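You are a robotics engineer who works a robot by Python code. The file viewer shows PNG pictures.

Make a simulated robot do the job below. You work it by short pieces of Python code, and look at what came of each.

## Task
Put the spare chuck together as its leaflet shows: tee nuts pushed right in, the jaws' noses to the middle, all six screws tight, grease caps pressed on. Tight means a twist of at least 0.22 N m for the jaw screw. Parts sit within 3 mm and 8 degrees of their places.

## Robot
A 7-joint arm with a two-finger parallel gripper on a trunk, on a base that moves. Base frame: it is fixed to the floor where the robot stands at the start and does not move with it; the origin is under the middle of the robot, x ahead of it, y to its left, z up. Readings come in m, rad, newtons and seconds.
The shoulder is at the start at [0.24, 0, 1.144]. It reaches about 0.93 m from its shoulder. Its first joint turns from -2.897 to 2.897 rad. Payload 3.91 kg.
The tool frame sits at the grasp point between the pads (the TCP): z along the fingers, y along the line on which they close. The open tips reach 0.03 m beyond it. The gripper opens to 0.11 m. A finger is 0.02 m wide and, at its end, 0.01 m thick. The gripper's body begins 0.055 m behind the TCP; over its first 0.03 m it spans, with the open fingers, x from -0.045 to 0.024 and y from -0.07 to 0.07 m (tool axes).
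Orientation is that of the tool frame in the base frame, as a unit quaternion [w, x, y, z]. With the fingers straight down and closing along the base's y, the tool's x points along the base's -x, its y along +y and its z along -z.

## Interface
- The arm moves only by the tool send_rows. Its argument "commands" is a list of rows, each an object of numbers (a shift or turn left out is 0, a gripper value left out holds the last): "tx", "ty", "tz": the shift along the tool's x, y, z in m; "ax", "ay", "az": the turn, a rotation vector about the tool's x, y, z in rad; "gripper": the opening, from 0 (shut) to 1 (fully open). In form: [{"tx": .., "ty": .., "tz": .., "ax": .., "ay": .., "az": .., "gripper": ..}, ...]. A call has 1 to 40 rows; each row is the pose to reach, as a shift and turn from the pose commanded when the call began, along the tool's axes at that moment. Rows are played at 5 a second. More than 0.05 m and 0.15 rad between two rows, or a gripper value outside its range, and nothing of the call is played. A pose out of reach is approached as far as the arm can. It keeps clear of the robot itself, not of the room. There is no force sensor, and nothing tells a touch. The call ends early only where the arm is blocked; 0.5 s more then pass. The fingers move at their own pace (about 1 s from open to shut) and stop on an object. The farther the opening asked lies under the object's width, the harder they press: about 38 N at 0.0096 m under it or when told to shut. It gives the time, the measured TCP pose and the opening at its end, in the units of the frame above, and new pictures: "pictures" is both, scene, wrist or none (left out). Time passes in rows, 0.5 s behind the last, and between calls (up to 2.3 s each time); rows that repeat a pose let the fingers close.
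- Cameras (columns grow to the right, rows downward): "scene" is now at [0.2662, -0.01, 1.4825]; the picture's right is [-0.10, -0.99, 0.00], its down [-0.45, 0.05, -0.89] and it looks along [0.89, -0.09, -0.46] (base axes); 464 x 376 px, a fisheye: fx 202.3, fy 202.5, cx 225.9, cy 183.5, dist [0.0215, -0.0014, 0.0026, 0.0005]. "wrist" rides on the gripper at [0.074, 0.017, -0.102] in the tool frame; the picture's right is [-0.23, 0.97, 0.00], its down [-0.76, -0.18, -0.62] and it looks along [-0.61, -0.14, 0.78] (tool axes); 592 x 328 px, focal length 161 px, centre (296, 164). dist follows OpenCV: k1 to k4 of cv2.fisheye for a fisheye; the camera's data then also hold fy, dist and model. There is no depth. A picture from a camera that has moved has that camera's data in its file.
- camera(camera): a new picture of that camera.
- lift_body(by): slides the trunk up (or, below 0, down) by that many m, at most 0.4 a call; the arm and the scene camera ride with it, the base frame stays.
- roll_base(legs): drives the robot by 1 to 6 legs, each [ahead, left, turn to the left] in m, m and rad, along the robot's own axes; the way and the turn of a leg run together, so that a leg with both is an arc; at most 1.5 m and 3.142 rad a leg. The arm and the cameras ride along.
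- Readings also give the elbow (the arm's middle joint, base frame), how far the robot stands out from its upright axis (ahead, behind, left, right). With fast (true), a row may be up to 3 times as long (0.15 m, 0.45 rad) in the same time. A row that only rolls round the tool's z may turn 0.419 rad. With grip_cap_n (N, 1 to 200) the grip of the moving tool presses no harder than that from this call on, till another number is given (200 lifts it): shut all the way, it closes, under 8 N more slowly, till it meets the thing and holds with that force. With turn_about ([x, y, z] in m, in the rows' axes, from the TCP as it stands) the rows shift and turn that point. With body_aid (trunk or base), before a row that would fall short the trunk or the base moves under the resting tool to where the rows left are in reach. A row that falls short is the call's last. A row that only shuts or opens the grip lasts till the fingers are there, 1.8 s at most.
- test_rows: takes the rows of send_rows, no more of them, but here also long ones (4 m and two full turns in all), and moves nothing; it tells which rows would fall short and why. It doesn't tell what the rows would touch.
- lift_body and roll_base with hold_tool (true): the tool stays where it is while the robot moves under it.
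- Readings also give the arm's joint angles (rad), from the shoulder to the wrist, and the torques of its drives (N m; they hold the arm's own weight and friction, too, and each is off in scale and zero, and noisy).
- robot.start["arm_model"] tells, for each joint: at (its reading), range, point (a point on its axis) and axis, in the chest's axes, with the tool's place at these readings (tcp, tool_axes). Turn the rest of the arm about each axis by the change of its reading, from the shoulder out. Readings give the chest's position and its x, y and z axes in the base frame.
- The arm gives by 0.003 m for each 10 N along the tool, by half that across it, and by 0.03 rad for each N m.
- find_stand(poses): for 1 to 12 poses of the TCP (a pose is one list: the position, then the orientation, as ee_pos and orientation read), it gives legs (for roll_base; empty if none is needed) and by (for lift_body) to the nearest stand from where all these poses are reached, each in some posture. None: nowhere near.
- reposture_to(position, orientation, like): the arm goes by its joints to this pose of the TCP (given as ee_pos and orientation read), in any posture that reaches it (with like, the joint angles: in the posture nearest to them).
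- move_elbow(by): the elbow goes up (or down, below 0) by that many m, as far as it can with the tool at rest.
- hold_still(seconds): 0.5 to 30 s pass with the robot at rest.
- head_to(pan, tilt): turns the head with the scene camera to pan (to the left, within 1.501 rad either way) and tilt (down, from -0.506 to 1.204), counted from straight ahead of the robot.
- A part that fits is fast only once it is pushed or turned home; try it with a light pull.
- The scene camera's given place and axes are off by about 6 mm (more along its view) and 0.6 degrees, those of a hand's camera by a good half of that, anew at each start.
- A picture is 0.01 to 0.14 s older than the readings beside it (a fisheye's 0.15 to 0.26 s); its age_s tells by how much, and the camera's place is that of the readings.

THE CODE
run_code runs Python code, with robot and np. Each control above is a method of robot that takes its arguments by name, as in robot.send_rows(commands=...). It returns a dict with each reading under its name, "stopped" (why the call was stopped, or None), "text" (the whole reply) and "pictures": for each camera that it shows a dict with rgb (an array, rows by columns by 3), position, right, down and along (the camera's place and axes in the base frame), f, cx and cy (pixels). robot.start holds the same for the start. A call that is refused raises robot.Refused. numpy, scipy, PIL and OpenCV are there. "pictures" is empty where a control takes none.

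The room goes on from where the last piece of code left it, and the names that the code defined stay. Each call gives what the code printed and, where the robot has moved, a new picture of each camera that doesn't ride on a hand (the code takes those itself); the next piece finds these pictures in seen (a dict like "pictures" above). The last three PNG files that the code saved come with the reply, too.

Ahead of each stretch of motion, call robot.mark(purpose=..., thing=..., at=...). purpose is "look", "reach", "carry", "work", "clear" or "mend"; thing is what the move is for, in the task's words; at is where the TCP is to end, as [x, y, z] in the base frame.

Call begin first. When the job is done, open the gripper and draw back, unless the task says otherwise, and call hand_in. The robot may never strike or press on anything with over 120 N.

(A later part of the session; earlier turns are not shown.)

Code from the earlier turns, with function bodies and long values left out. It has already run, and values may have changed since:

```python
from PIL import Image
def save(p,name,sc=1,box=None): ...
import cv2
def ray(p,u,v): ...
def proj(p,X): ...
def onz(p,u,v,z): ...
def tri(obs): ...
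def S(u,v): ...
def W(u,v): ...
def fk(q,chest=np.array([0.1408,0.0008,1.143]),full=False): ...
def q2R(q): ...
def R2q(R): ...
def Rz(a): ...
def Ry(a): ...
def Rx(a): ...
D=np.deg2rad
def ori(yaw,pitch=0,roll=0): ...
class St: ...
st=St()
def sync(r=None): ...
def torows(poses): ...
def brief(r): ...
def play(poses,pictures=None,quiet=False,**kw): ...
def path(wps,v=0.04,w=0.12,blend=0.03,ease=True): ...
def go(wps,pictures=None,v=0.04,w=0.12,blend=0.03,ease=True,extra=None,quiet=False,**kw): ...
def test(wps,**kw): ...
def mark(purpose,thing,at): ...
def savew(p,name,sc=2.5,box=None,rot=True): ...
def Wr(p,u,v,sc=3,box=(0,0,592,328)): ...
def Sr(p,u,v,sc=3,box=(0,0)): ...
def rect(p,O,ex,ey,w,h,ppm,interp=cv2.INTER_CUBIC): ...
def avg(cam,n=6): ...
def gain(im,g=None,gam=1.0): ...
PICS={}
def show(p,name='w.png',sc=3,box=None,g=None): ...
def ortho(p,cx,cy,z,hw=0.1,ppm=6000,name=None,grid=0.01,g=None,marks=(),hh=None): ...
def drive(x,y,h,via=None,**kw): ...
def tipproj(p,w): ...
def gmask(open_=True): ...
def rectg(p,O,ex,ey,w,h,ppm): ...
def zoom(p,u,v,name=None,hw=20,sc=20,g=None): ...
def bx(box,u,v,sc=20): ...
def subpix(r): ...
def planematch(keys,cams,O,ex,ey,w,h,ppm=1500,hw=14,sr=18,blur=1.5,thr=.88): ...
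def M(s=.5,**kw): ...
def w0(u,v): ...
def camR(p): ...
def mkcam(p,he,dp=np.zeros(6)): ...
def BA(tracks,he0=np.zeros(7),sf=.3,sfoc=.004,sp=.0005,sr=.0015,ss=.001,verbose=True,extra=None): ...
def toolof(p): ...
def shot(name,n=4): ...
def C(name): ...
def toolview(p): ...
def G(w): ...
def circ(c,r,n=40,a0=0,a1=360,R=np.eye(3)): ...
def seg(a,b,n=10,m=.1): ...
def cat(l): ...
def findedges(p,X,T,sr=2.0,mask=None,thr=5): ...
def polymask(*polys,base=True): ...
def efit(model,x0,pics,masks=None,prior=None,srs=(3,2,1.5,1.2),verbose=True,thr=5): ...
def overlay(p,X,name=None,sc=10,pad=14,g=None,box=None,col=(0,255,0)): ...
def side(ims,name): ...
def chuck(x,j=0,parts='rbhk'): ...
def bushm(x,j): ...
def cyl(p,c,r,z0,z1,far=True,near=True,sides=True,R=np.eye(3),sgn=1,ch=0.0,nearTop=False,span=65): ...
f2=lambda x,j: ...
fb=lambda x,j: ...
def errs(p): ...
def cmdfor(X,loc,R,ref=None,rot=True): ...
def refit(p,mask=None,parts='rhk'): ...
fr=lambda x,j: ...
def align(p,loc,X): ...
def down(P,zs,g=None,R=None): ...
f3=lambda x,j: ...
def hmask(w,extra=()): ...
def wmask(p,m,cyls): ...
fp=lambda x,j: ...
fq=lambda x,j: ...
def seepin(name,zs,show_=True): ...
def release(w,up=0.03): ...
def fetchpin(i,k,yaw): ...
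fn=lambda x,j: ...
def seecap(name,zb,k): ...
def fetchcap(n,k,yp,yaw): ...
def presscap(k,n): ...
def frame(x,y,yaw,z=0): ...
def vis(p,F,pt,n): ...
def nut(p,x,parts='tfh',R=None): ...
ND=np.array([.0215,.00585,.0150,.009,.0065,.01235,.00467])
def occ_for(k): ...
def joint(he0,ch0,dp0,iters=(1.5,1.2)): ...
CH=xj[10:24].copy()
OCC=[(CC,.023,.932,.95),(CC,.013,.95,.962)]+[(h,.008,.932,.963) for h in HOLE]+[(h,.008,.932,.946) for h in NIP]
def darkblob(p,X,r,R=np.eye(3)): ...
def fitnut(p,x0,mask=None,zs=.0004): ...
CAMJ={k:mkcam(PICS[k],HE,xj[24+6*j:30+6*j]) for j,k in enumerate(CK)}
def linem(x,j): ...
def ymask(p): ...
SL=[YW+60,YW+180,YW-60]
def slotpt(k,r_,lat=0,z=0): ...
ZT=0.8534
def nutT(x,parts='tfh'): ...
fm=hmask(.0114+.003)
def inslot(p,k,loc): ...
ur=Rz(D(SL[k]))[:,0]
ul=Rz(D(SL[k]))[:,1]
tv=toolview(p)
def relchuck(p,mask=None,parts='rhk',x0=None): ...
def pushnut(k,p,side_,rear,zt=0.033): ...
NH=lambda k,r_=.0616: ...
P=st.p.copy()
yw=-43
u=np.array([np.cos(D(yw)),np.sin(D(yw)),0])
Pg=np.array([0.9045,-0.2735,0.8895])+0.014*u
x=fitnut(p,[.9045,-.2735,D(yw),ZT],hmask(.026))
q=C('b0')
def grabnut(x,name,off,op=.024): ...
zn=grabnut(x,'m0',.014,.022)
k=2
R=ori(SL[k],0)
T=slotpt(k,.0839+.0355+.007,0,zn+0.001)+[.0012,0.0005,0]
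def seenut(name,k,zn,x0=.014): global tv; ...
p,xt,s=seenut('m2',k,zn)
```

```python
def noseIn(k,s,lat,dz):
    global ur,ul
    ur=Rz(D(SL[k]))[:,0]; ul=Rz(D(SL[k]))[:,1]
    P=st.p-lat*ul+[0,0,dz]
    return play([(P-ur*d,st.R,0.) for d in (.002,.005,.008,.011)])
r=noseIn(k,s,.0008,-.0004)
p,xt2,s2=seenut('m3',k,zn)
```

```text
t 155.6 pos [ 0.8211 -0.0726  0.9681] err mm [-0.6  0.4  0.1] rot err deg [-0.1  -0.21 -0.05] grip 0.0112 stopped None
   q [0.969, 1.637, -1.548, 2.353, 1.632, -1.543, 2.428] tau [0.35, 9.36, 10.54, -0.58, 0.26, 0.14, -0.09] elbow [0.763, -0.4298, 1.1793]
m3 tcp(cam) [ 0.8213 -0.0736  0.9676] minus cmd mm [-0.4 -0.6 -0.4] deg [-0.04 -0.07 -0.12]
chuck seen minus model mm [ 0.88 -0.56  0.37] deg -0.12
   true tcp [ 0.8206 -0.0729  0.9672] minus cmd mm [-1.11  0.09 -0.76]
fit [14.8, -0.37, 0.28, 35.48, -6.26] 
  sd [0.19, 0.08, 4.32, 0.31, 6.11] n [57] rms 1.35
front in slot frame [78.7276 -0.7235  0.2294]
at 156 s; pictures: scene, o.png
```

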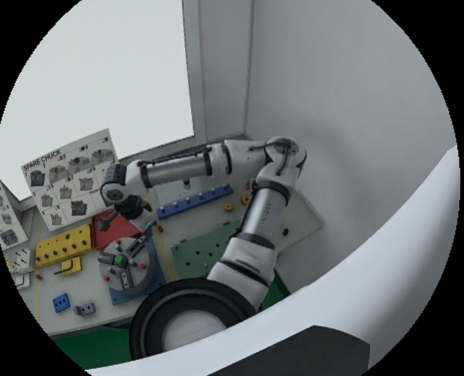

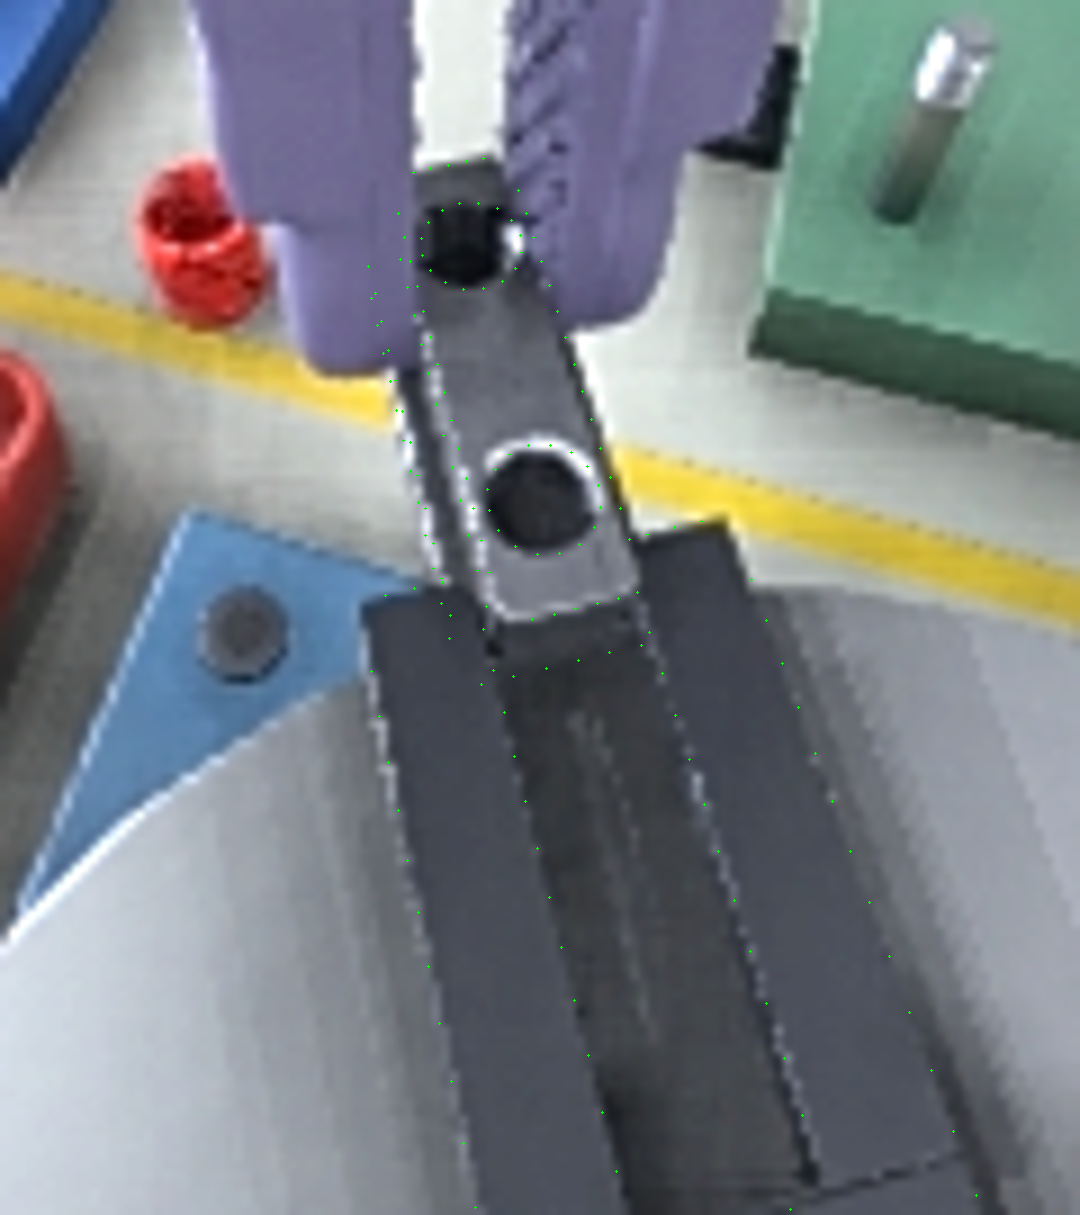

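```python
def finishnut(k,p,xt,name,side_):
    s=inslot(p,k,[0,0,0]); d=s[0]-.096; P=st.p.copy()
    r=play([(P-ur*d*f,st.R,0.) for f in (.22,.5,.78,1)])
    assert np.linalg.norm(np.array(r['ee_pos'])-st.p)<.0035
    p=shot(name+'a'); p=refit(p,wmask(p,hmask(.0114,[(.03,.02,.037)]),OCC),'rk'); s=inslot(p,k,[0,0,0]); print('tcp in slot frame',s*1e3)
    r=pushnut(k,p,side_,s[0]-abs(xt[0])+ND[0])
    p=shot(name+'b'); p=refit(p,wmask(p,hmask(.03),OCC),'rk'); print('tcp in slot frame',inslot(p,k,[0,0,0])*1e3)
    overlay(p,nut(p,np.r_[NH(k),ND],'th')[0],'o.png',sc=8,pad=30)
finishnut(k,p,xt2,'m4',+1)
```

```text
t 157.0 pos [ 0.8088 -0.0572  0.9684] err mm [-1.4  0.7  0.4] rot err deg [ 0.05 -0.15 -0.05] grip 0.0112 stopped None
   q [0.923, 1.635, -1.546, 2.368, 1.632, -1.543, 2.489] tau [0.33, 9.2, 9.97, -0.54, 0.17, 0.03, -0.09] elbow [0.7712, -0.4164, 1.1821]
m4a tcp(cam) [ 0.8099 -0.0574  0.9677] minus cmd mm [-0.3  0.5 -0.2] deg [-0.01 -0.04 -0.08]
chuck seen minus model mm [1.08 0.29 0.28] deg -0.18
   true tcp [ 0.809  -0.0575  0.9675] minus cmd mm [-1.14  0.36 -0.52]
tcp in slot frame [95.7674 -0.228  35.9898]
t 159.7 pos [ 0.7919 -0.0684  0.9665] err mm [ 0.6 -2.7  1.5] rot err deg [-0.26 -0.26 -0.41] grip 0.0305 stopped None
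   q [0.958, 1.616, -1.569, 2.431, 1.597, -1.545, 2.522] tau [-4.55, 7.3, 7.95, 1.53, 1.08, 2.59, -0.17] elbow [0.7642, -0.4256, 1.1809]
m4b tcp(cam) [ 0.7925 -0.0685  0.9659] minus cmd mm [ 1.2 -2.8  0.9] deg [-0.31 -0.23 -0.52]
chuck seen minus model mm [ 0.73 -0.14 -0.49] deg -0.12
   true tcp [ 0.7919 -0.0683  0.9664] minus cmd mm [ 0.66 -2.58  1.41]
tcp in slot frame [ 93.9274 -20.3554  34.9286]
at 160 s; pictures: scene, o.png
```

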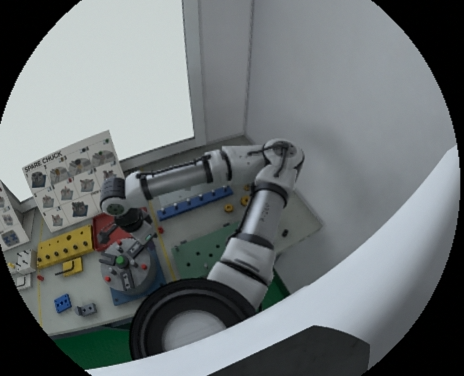

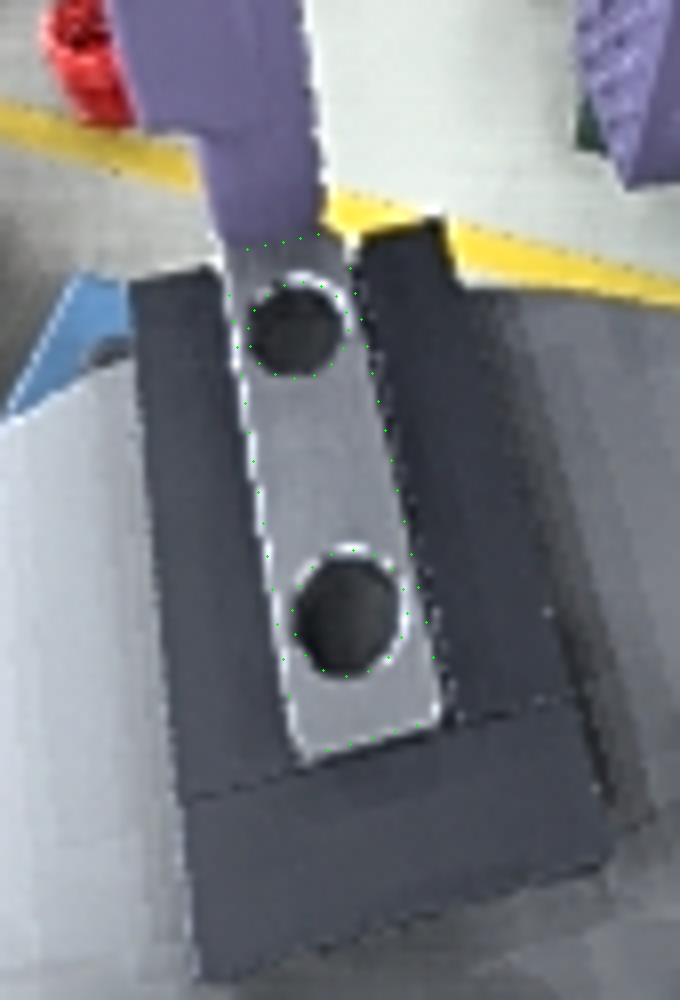

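```python
yw=11.5; R=ori(yw,0); u=np.array([np.cos(D(yw)),np.sin(D(yw)),0])
Pg=np.array([1.1608,-0.1862,0.8895])+0.014*u
P=st.p.copy()
tgt=[(P+ur*.008,st.R,None,0.01),(P+ur*.02+[0,0,.04],ori(-50,0),G(.028),0.03),(Pg+[-0.06,0.0,0.11],ori(5,0),G(.026)),(Pg+[0,0,0.045],R,G(.026),0.03)]
test(tgt+[(Pg,R,G(.026))])
mark('reach','tee nut',Pg)
r=go(tgt,blend=0.035)
p=shot('t0'); x=fitnut(p,[1.1608,-.1862,D(yw),ZT],hmask(.026))
overlay(p,nut(p,np.r_[x,ND])[0],'t.png',sc=9,pad=25,g=1.6); show(p)
```

```text
every row is in reach
t 163.1 pos [ 1.173  -0.1834  0.9356] err mm [-1.5  0.   1.1] rot err deg [-0.24  0.09 -0.02] grip 0.0262 stopped None
   q [0.581, 1.51, -1.532, 0.922, 1.494, -1.567, 0.264] tau [0.84, 15.63, 8.44, 0.27, 0.0, 0.1, -0.03] elbow [0.8355, -0.3099, 1.1468]
t0 tcp(cam) [ 1.1733 -0.1821  0.934 ] minus cmd mm [-1.2  1.3 -0.5] deg [-0.27  0.09 -0.09]
fit [1159.84, -186.58, 191.89, 853.38] 
  sd [0.11, 0.04, 3.61, 0.3] n [109] rms 1.08
  yaw 10.994207597013476
at 163 s; pictures: scene, t.png, w.png
```

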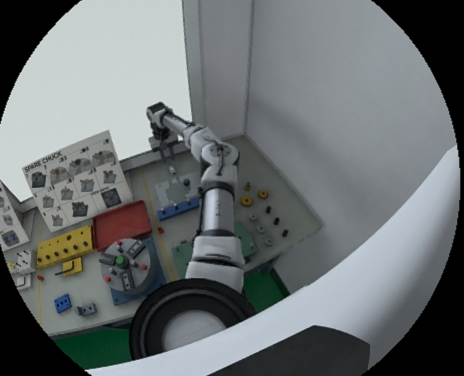

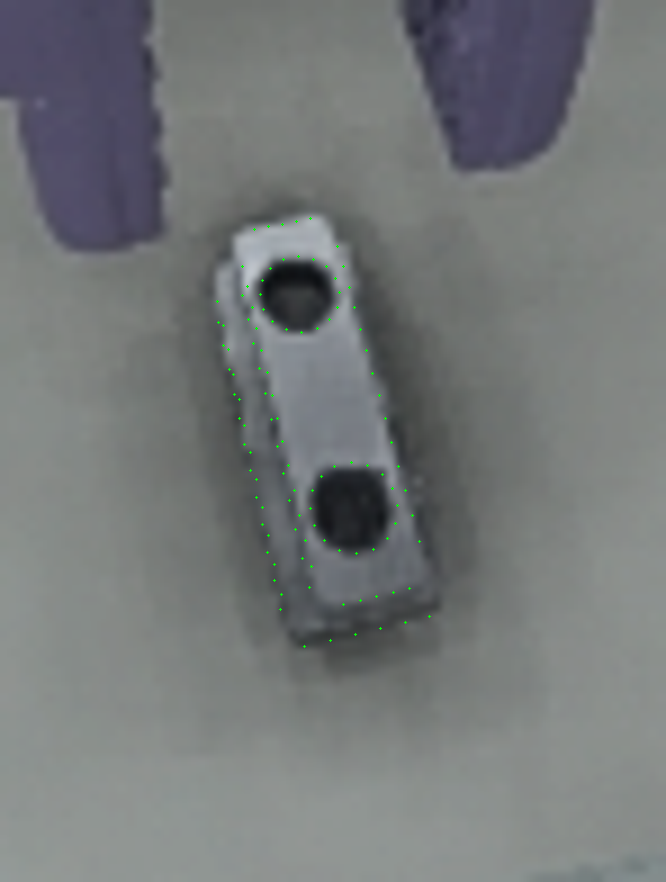

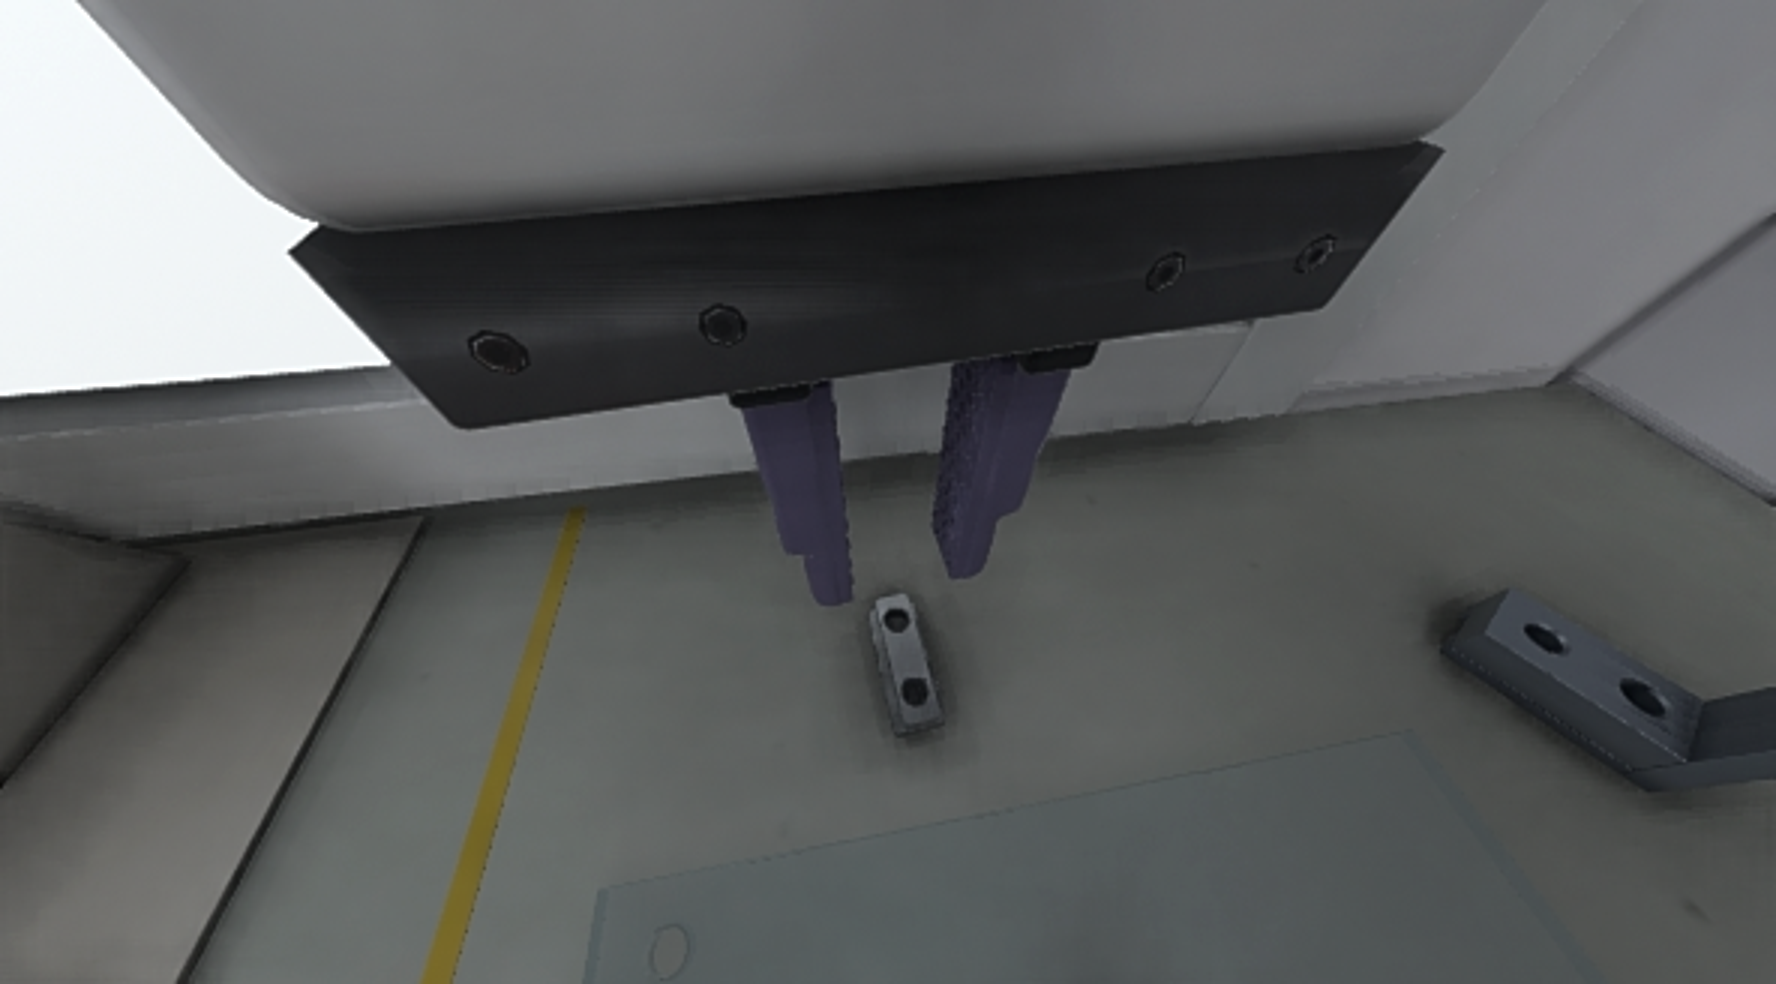

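```python
zn=grabnut(x,'t0',.014); print(zn)
k=0; R=ori(SL[k],0); T=slotpt(k,.0839+.0355+.007,0,zn+0.001)+[.0012,0.0003,0]
mark('carry','tee nut',slotpt(k,.095,0,zn))
r=go([(st.p+[-0.005,0,0.07],st.R,0.0,0.03),((1.0,-0.12,1.02),ori(25,0),0.0),(T+[0.025,-0.01,0.055],R,0.0),(T,R,0.0,0.02)],blend=0.04)
p,xt,s=seenut('t2',k,zn)
```

```text
t 165.0 pos [ 1.1728 -0.1859  0.8916] err mm [-2.  -0.7  1.6] rot err deg [-0.03 -0.01  0.28] grip 0.0114 stopped None
   q [0.572, 1.449, -1.571, 0.892, 1.48, -1.492, 0.246] tau [0.37, 15.72, 8.39, 0.51, 0.08, 0.07, -0.04] elbow [0.8341, -0.307, 1.1254]
t0g tcp(cam) [ 1.1733 -0.1846  0.8907] minus cmd mm [-1.5  0.6  0.7] deg [0.03 0.08 0.29]
0.037749805490596366
t 169.8 pos [0.7997 0.1376 0.9705] err mm [-1.4  1.9  0.3] rot err deg [-0.03  0.25 -0.02] grip 0.0114 stopped None
   q [0.319, 1.545, -1.539, 2.023, 1.567, -1.613, 0.649] tau [0.47, 10.48, 11.07, -0.13, 0.03, 0.11, -0.05] elbow [0.8551, -0.2198, 1.1603]
t2 tcp(cam) [0.8005 0.1378 0.9702] minus cmd mm [-0.6  2.2  0. ] deg [-0.11  0.31 -0.02]
chuck seen minus model mm [0.79 0.91 0.04] deg 0.07
   true tcp [0.7998 0.1369 0.9702] minus cmd mm [-1.23  1.18 -0.  ]
fit [13.99, -0.26, 2.14, 36.83, -5.3] 
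  sd [0.13, 0.08, 4.24, 0.31, 5.03] n [61] rms 1.29
front in slot frame [92.1246  0.5492  2.053 ]
at 170 s; pictures: scene, o.png
```

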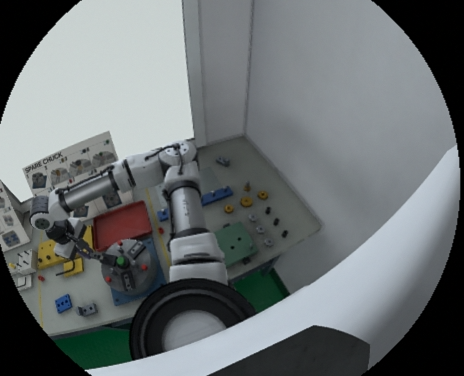

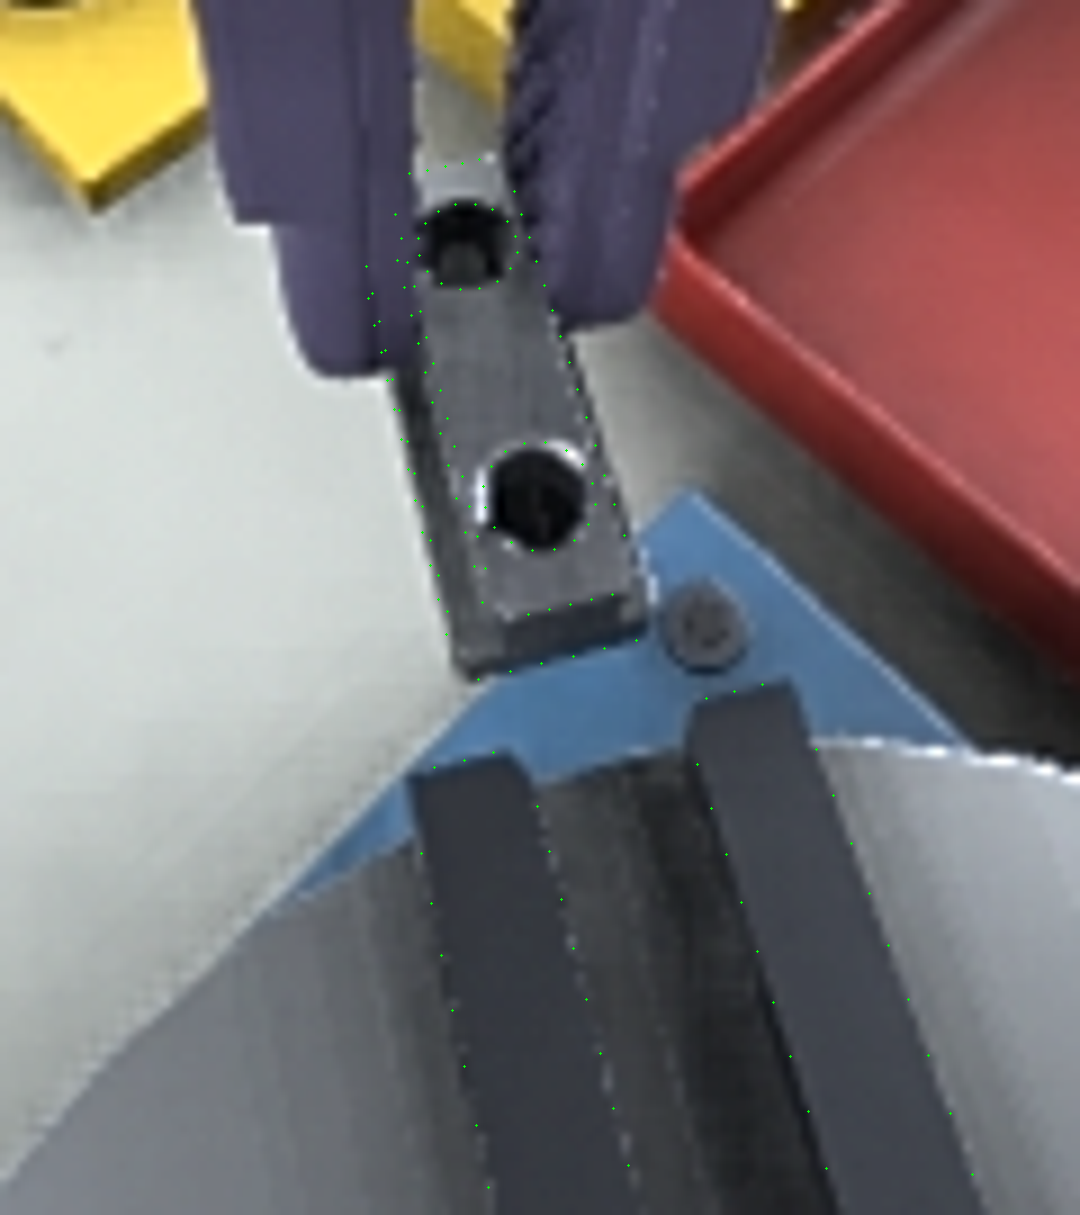

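```python
ur=Rz(D(SL[k]))[:,0]; ul=Rz(D(SL[k]))[:,1]
P=st.p-.0006*ul+[0,0,-.0014]
r=play([(P-ur*d,st.R,0.) for d in (.003,.007,.0105,.0135)])
p,xt2,s2=seenut('t3',k,.037)
```

```text
t 171.0 pos [0.7952 0.1231 0.9695] err mm [-1.2  0.1  0.7] rot err deg [ 0.03  0.16 -0.02] grip 0.0114 stopped None
   q [0.356, 1.55, -1.548, 2.068, 1.569, -1.602, 0.66] tau [-0.6, 10.6, 11.82, -0.5, 0.18, 0.01, -0.06] elbow [0.8536, -0.234, 1.163]
t3 tcp(cam) [0.7949 0.1251 0.9681] minus cmd mm [-1.5  2.1 -0.7] deg [-0.14  0.31 -0.06]
chuck seen minus model mm [-0.32  0.96 -0.08] deg 0.09
   true tcp [0.7954 0.124  0.9682] minus cmd mm [-1.01  1.03 -0.62]
fit [14.28, -0.22, 3.98, 36.12, -4.14] 
  sd [0.17, 0.08, 4.39, 0.3, 5.76] n [54] rms 1.27
front in slot frame [78.2672 -0.2369  0.7658]
at 171 s; pictures: scene, o.png
```

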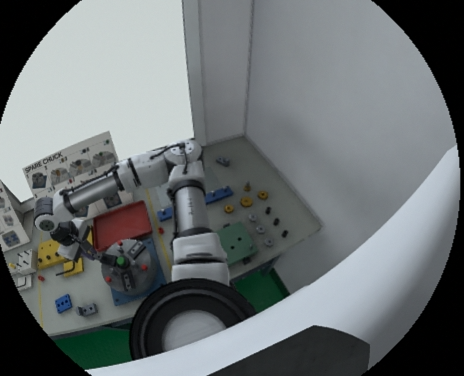

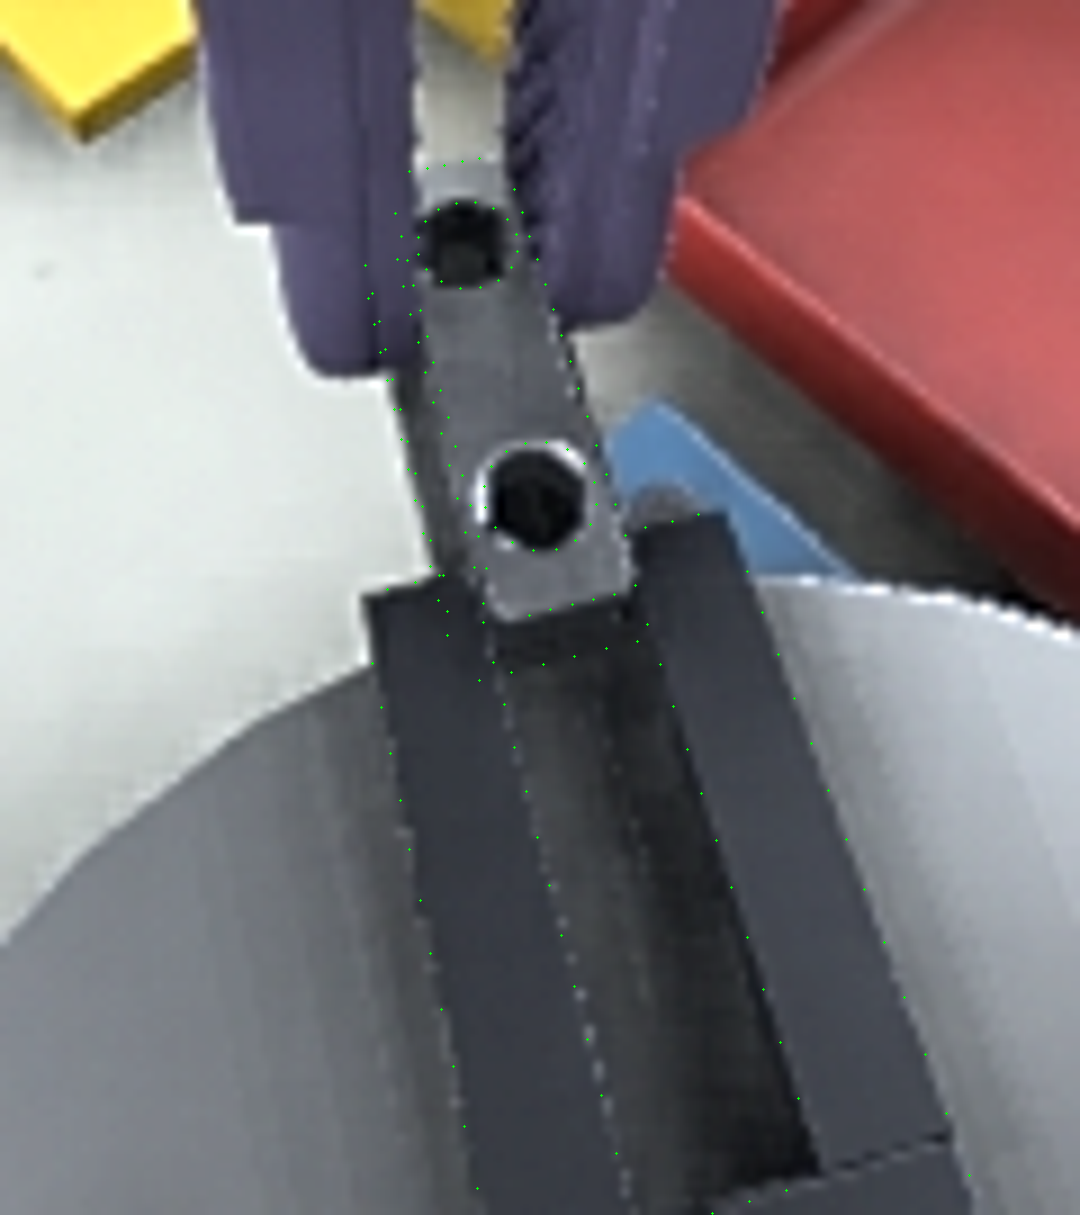

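```python
finishnut(k,p,xt2,'t4',+1)
b1=C('b1');b2=C('b2');t0=C('t0');c1=CAMJ['c1']
ha=tri([Wr(b1,1194,627),Wr(b2,1344,604),Wr(t0,1545,638)])[0]; hb=tri([Wr(b1,1260,671),Wr(b2,1452,667),Wr(t0,1642,696)])[0]; print(ha,hb,np.linalg.norm(ha-hb))
JR0=[*(ha+hb)[:2]/2,np.arctan2(*(ha-hb)[1::-1])]; Rj=Rz(JR0[2])
for n,a,b in [('rear top L',(1144,632),(1278,610)),('rear top R',(1180,586),(1314,546)),('rear bot',(1130,645),(1243,629)),('nose back top1',(1322,713),(1604,730)),('nose back top2',(1346,648),(1607,631)),('step1',(1280,724),(1503,745)),('step2',(1307,666),(1519,661)),('nose1',(1342,727),(1649,755)),('nose2',(1381,706),(1690,743)),('nose3',(1384,682),(1688,697)),('nose4',(1366,657),(1646,648)),('front bot',(1274,752),(1474,782))]:
    X=tri([Wr(b1,*a),Wr(b2,*b)])[0]; print(n,np.round(Rj.T@(X-[JR0[0],JR0[1],ZT])*1e3,1))
side([np.array(Image.fromarray(gain(b2['rgb'][60:150,20:185],2)).resize((1155,630),Image.BICUBIC))[::-1,::-1],np.array(Image.fromarray(gain(c1['rgb'][125:175,378:428],1.6)).resize((650,650),Image.BICUBIC))[::-1,::-1]],'t.png')
```

```text
t 172.3 pos [0.7883 0.1068 0.9691] err mm [-1.1  0.6  0.3] rot err deg [-0.06  0.1   0.08] grip 0.0114 stopped None
   q [0.403, 1.546, -1.545, 2.129, 1.566, -1.604, 0.672] tau [0.38, 9.99, 11.7, 0.04, 0.14, -0.07, -0.05] elbow [0.8518, -0.2482, 1.1612]
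t4a tcp(cam) [0.7886 0.108  0.9688] minus cmd mm [-0.8  1.8 -0. ] deg [-0.03  0.09  0.1 ]
chuck seen minus model mm [0.6  0.36 0.38] deg 0.04
   true tcp [0.7881 0.1076 0.9684] minus cmd mm [-1.31  1.38 -0.39]
tcp in slot frame [96.207   0.1528 36.957 ]
t 175.0 pos [0.8069 0.0978 0.9658] err mm [1.1 4.6 0.9] rot err deg [ 0.57 -0.03 -0.08] grip 0.0306 stopped None
   q [0.447, 1.557, -1.543, 2.115, 1.569, -1.592, 0.618] tau [3.89, 9.73, 7.41, 1.68, 1.44, -3.25, -0.18] elbow [0.851, -0.2635, 1.1609]
t4b tcp(cam) [0.8064 0.098  0.9653] minus cmd mm [0.6 4.9 0.4] deg [ 0.52 -0.02 -0.06]
chuck seen minus model mm [ 0.13 -0.35 -0.13] deg 0.04
   true tcp [0.8063 0.0983 0.9654] minus cmd mm [0.51 5.17 0.57]
tcp in slot frame [ 94.7016 -20.2206  33.9596]
[ 1.1597 -0.4089  0.8682] [ 1.1396 -0.4235  0.8681] 0.024871664808303585
rear top L [26.4 18.3 18.5]
rear top R [ 25.  -11.3  18.3]
rear bot [26.  14.  -1.5]
nose back top1 [-24.1  17.   36.3]
nose back top2 [-23.9 -11.7  36.5]
step1 [-22.9  16.4  17.2]
step2 [-23.9 -12.6  16.5]
nose1 [-29.   18.6  38. ]
nose2 [-40.    0.3  32. ]
nose3 [-37.   -7.   35.5]
nose4 [-29.4 -11.8  37.3]
front bot [-31.2  15.4  -1.1]
at 175 s; pictures: scene, o.png, t.png
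```

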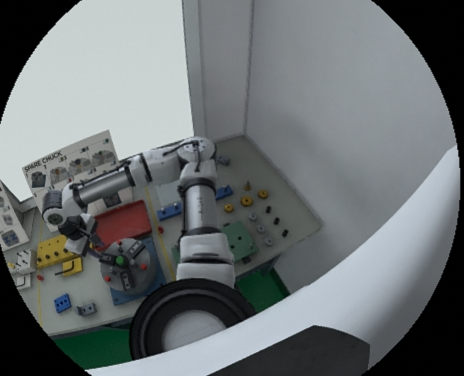

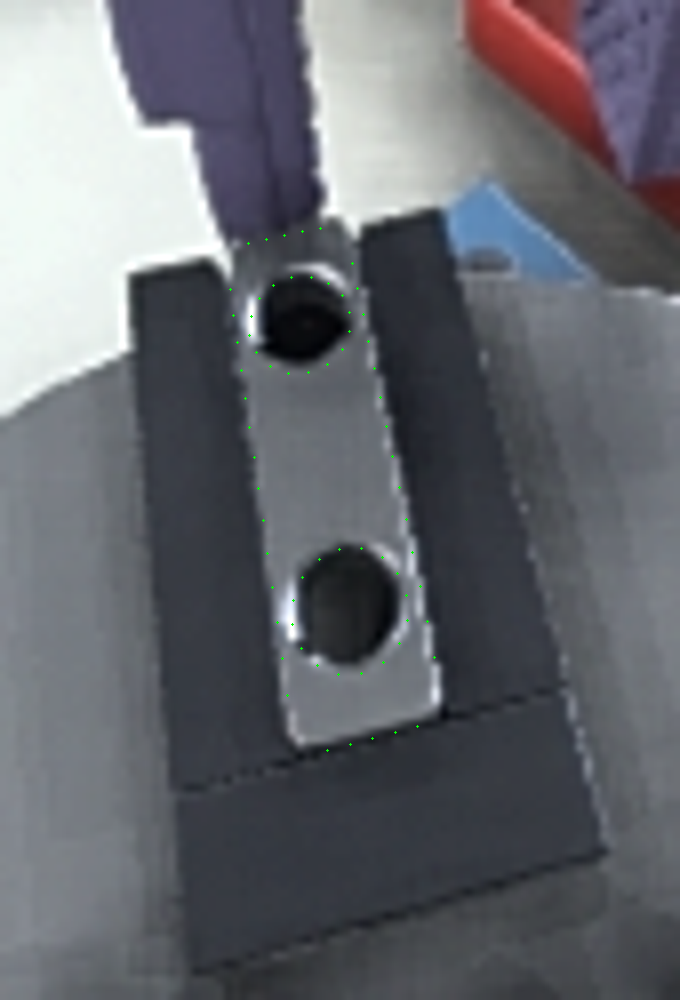

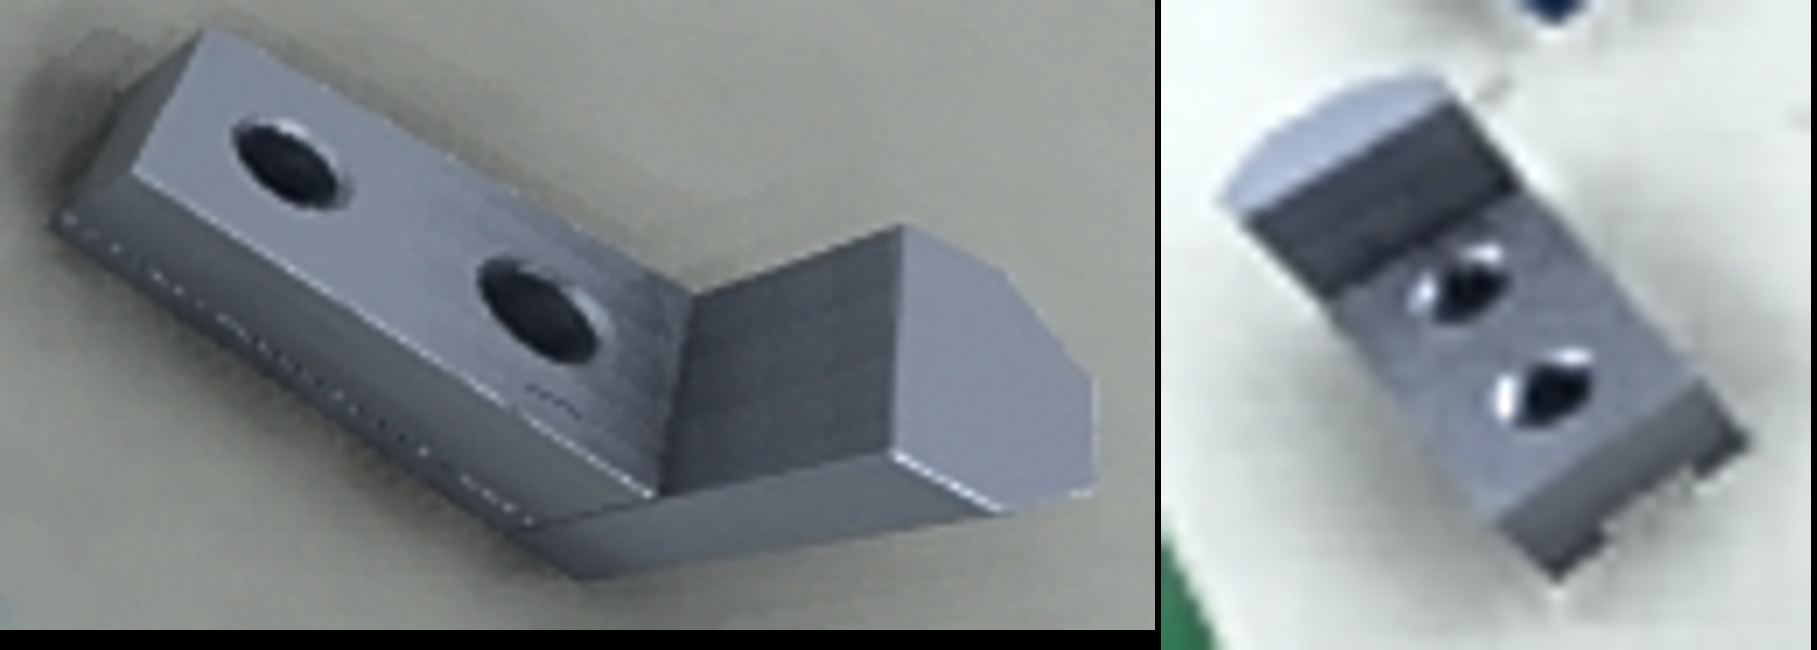

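```python
# jaw dims: rear, step, half width, body h, nose h, hole half pitch, hole r, nose side x, nose tip x, nose tip half width
JD=np.array([.0255,-.0237,.0147,.0163,.0365,.0124,.0048,-.030,-.037,.004])
def jaw(p,x,Rb=np.eye(3),full=False):
    X,Y,yw,z0=x[:4]; re,sp,hw,H,HN,hp,hr,ns,nt,nw=x[4:14]
    R=Rb@Rz(yw); F=lambda a,b,c:np.array([X,Y,z0])+R@[a,b,c]
    c=R.T@(np.array(p['position'])-F(0,0,0)); E=[]
    for s in(1,-1):
        E+=[circ(F(s*hp,0,H),hr,18,R=R),seg(F(sp,s*hw,H),F(re,s*hw,H),16),seg(F(sp,s*hw,HN),F(ns,s*hw,HN),3,.2),seg(F(ns,s*hw,HN),F((ns+nt)/2-.0012,s*(hw+nw)/2,HN),3,.2)]
        if s*c[1]>hw: E+=[seg(F(ns,s*hw,0),F(re,s*hw,0),16),seg(F(re,s*hw,0),F(re,s*hw,H),5,.2),seg(F(ns,s*hw,0),F(ns,s*hw,HN),8)]
        if c[0]>sp: E+=[seg(F(sp,s*hw,H),F(sp,s*hw,HN),6,.15)]
        if c[0]>re: E+=[seg(F(re,s*hw,0),F(re,s*.008,0),3,.2)]
    E+=[seg(F(re,-hw,H),F(re,hw,H),10),seg(F(sp,-hw,HN),F(sp,hw,HN),10),seg(F(nt,-nw,HN),F(nt,nw,HN),3,.2)]
    if c[0]>sp: E+=[seg(F(sp,-hw,H),F(sp,hw,H),10)]
    return cat(E)
def jawmask(p,x,m=None,Rb=np.eye(3)):
    "hides what the nose covers when the camera is on the nose side"
    m=polymask() if m is None else m.copy()
    X,Y,yw,z0=x[:4]; R=Rb@Rz(yw); F=lambda a,b,c:np.array([X,Y,z0])+R@[a,b,c]
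    c=R.T@(np.array(p['position'])-F(0,0,0))
    if c[0]<JD[1]:
        pts=np.array([F(a,s*(JD[2]-.002),h) for a in(JD[1]-.002,JD[7]-.001) for s in(1,-1) for h in(0.003,JD[4]-.001)])
        cv2.fillConvexPoly(m,cv2.convexHull(np.round(proj(p,pts)).astype(np.int32)),0)
    return m
pp=[b1,b2,t0]
xJ=efit(lambda x,j:jaw(pp[j],x),[JR0[0]-.001,JR0[1]+.001,JR0[2],ZT,*JD],pp,prior=[.01,.01,.1,.0003]+[.002]*10,srs=(4,3,2,1.5,1.2))
side([overlay(pp[j],jaw(pp[j],xJ)[0],sc=6,pad=6,g=2) for j in (0,1)],'t.png'); print(np.rad2deg(xJ[2]))
a=onz(*Wr(c1,580,549),ZT+.0163); b=onz(*Wr(c1,560,525),ZT+.0163); JN0=[*(a+b)[:2]/2,np.arctan2(*(a-b)[1::-1]),ZT]
JN=efit(lambda x,j:jaw(c1,np.r_[x,xJ[4:]]),JN0,[c1],prior=[.01,.01,.1,.0003]); print(np.rad2deg(JN[2]))
yw=np.rad2deg(JN[2])+180; R=ori(yw,0); u=np.array([np.cos(D(yw)),np.sin(D(yw)),0])
Pg=np.r_[JN[:2],0.8875]+0.004*u; P=st.p.copy()
tgt=[(P+ur*.008,st.R,None,0.01),(P+ur*.02+[0,0,.045],ori(70,0),G(.035),0.03),(Pg+[0.01,-0.005,0.11],R,G(.05)),(Pg+[0,0,0.055],R,G(.05),0.03)]
test(tgt+[(Pg,R,G(.05))])
```

```text
fit [1149.59, -416.2, 597.04, 854.09, 25.64, -24.49, 15.11, 13.79, 34.91, 12.49, 5.36, -31.33, -37.08, 2.74] 
  sd [0.05, 0.11, 1.61, 0.13, 0.06, 0.05, 0.04, 0.1, 0.11, 0.04, 0.03, 0.08, 0.1, 0.62] n [134, 138, 103] rms 1.14
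34.20814979521244
fit [641.72, 203.2, -1365.44, 853.19] 
  sd [0.1, 0.29, 3.7, 0.27] n [119] rms 0.74
-78.23383453062438
every row is in reach
at 175 s; pictures: scene, t.png
```

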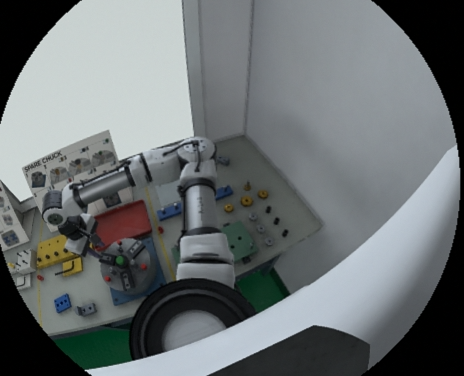

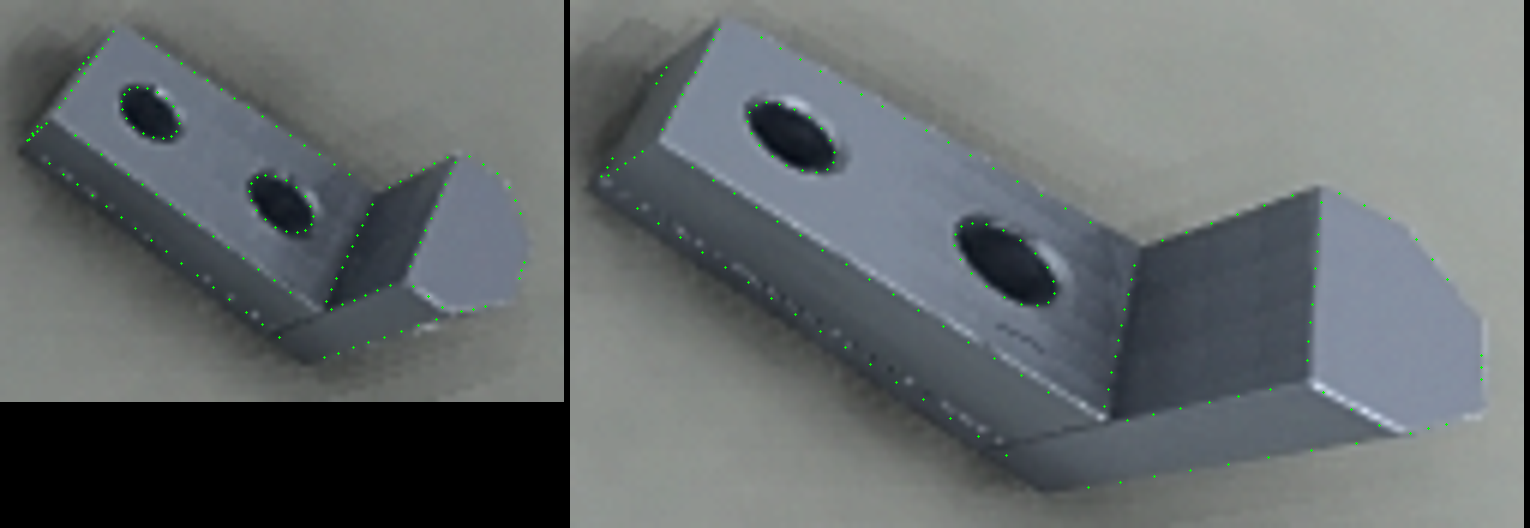

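```python
mark('reach','jaw',Pg)
r=go(tgt,blend=0.035)
p=shot('j0'); show(p,box=(230,40,370,170),sc=9)
```

```text
t 178.3 pos [0.6388 0.2079 0.9439] err mm [-2.1  0.8  1.4] rot err deg [-0.31 -0.19  0.  ] grip 0.0498 stopped None
   q [-0.049, 1.564, -1.583, 2.107, 1.562, -1.569, 0.501] tau [0.38, 10.22, 10.52, -0.05, 0.11, -0.05, -0.07] elbow [0.8443, -0.0867, 1.148]
j0 tcp(cam) [0.6389 0.2089 0.9417] minus cmd mm [-2.   1.8 -0.8] deg [-0.31 -0.07 -0.  ]
at 178 s; pictures: scene, w.png
```

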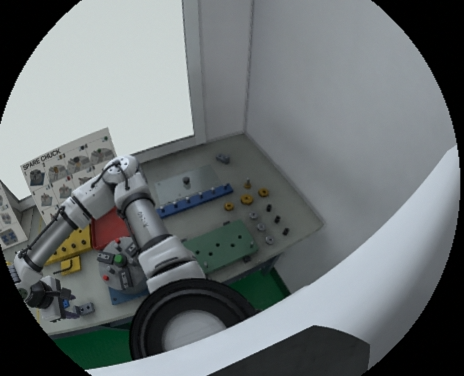

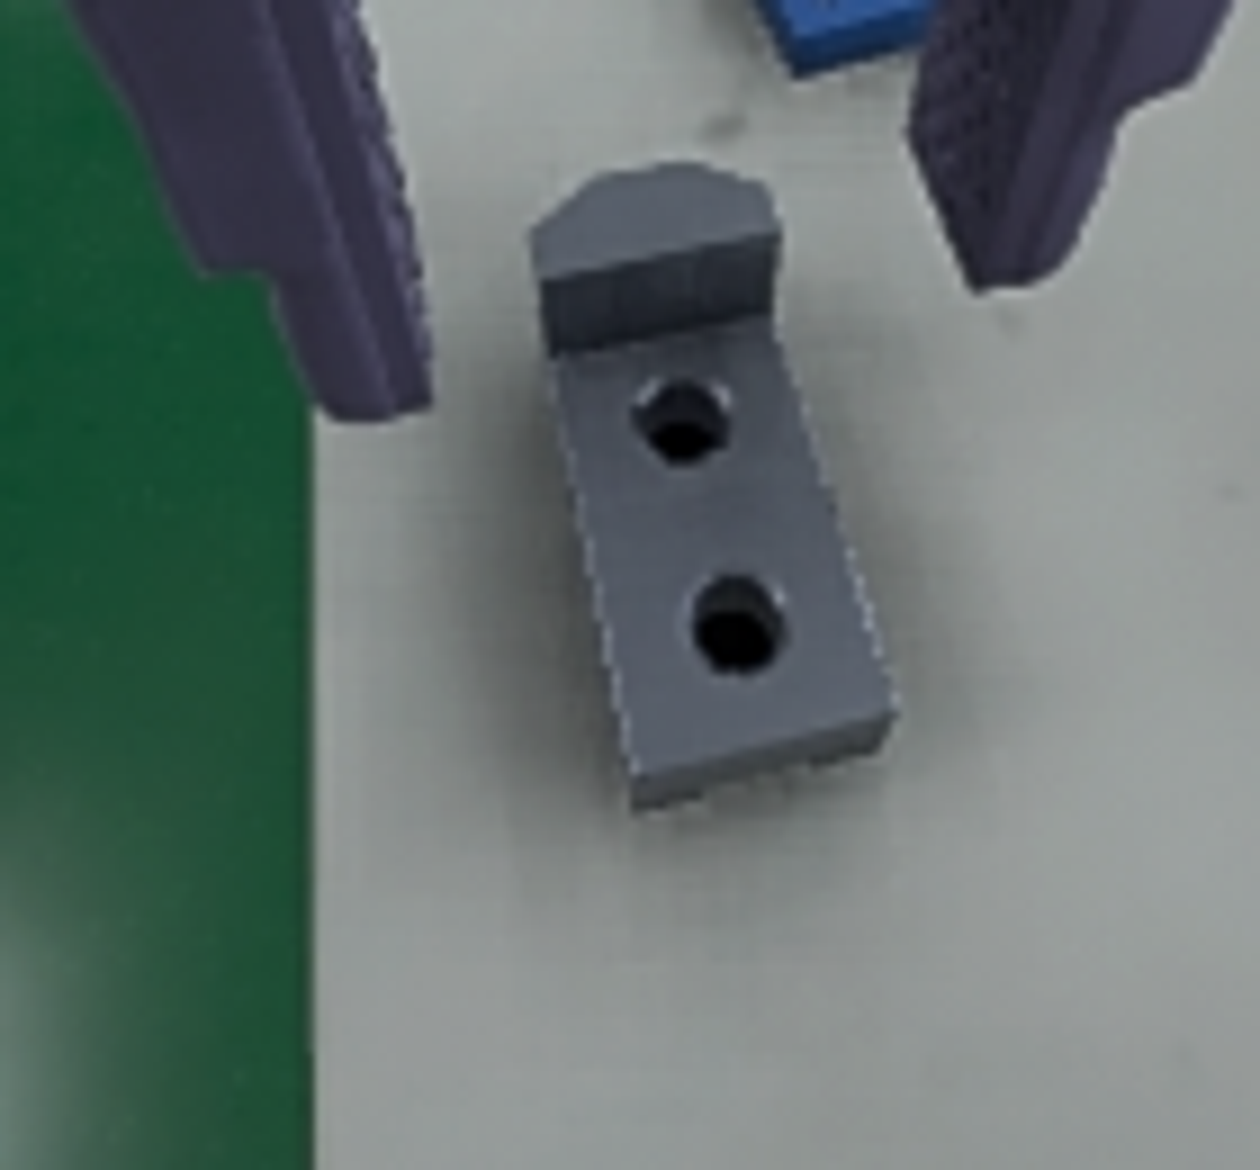

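```python
def jaw(p,x,Rb=np.eye(3),holes=True):
    X,Y,yw,z0=x[:4]; re,sp,hw,H,HN,hp,hr,ns,nt,nm=x[4:14]
    R=Rb@Rz(yw); F=lambda a,b,c:np.array([X,Y,z0])+R@[a,b,c]
    c=R.T@(np.array(p['position'])-F(0,0,0)); E=[]
    for s in(1,-1):
        if holes: E+=[circ(F(s*hp,0,H-.0008),hr,14,R=R)]
        E+=[seg(F(sp,s*hw,H),F(re,s*hw,H),16),seg(F(sp,s*hw,HN),F(ns,s*hw,HN),3,.2),seg(F(ns,s*hw,HN),F(nm,s*hw*.58,HN),3,.2),seg(F(nm,s*hw*.58,HN),F(nt,0,HN),3,.2)]
        if s*c[1]>hw+.01: E+=[seg(F(ns,s*hw,0),F(re,s*hw,0),16),seg(F(re,s*hw,0),F(re,s*hw,H),5,.2),seg(F(ns,s*hw,0),F(ns,s*hw,HN),8)]
        if c[0]>sp: E+=[seg(F(sp,s*hw,H),F(sp,s*hw,HN),6,.15)]
        if c[0]>re: E+=[seg(F(re,s*hw,0),F(re,s*.0075,0),4,.2)]
    E+=[seg(F(re,-hw,H),F(re,hw,H),10),seg(F(sp,-hw,HN),F(sp,hw,HN),10)]
    if c[0]>sp: E+=[seg(F(sp,-hw,H),F(sp,hw,H),10)]
    return cat(E)
j0=C('j0'); pp=[b1,b2,t0,c1,j0]
JD=np.array([.0255,-.024,.0148,.0160,.0365,.01235,.0048,-.0305,-.037,-.0352])
init=[[1.1505,-.4145,D(35),ZT]]*3+[[.6417,.203,D(-78.2),ZT]]*2
for j in range(5): init[j]=efit(lambda x,_:jaw(pp[j],np.r_[x,JD]),init[j],[pp[j]],prior=[.01,.01,.1,.0003],srs=(5,4,3,2),verbose=False)
xJ=efit(lambda x,j:jaw(pp[j],np.r_[x[10+4*j:14+4*j],x[:10]]),np.r_[JD,np.concatenate(init)],pp,prior=[.002]*10+[.01,.01,.1,.0003]*5,srs=(2.5,2,1.5,1.2))
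JD=xJ[:10]
side([overlay(pp[j],jaw(pp[j],np.r_[xJ[10+4*j:14+4*j],JD])[0],sc=s_,pad=6,g=2) for j,s_ in ((1,7),(3,14),(4,10))],'t.png')
```

```text
fit [25.58, -23.64, 14.78, 17.45, 37.54, 12.35, 5.12, -30.45, -36.42, -34.42, 1148.24, -413.18, 596.63, 854.58, 1148.84, -413.19, 595.92, 853.9, 1148.36, -412.52, 599.58, 852.99, 642.67, 199.47, -1365.22, 854.15, 641.8, 199.94, -1364.7, 853.5] 
  sd [0.05, 0.05, 0.03, 0.06, 0.08, 0.04, 0.03, 0.07, 0.14, 0.17, 0.07, 0.18, 2.46, 0.23, 0.05, 0.18, 1.87, 0.16, 0.07, 0.29, 2.82, 0.21, 0.09, 0.29, 3.61, 0.27, 0.05, 0.1, 2.45, 0.21] n [136, 136, 103, 122, 128] rms 0.83
at 178 s; pictures: t.png
```

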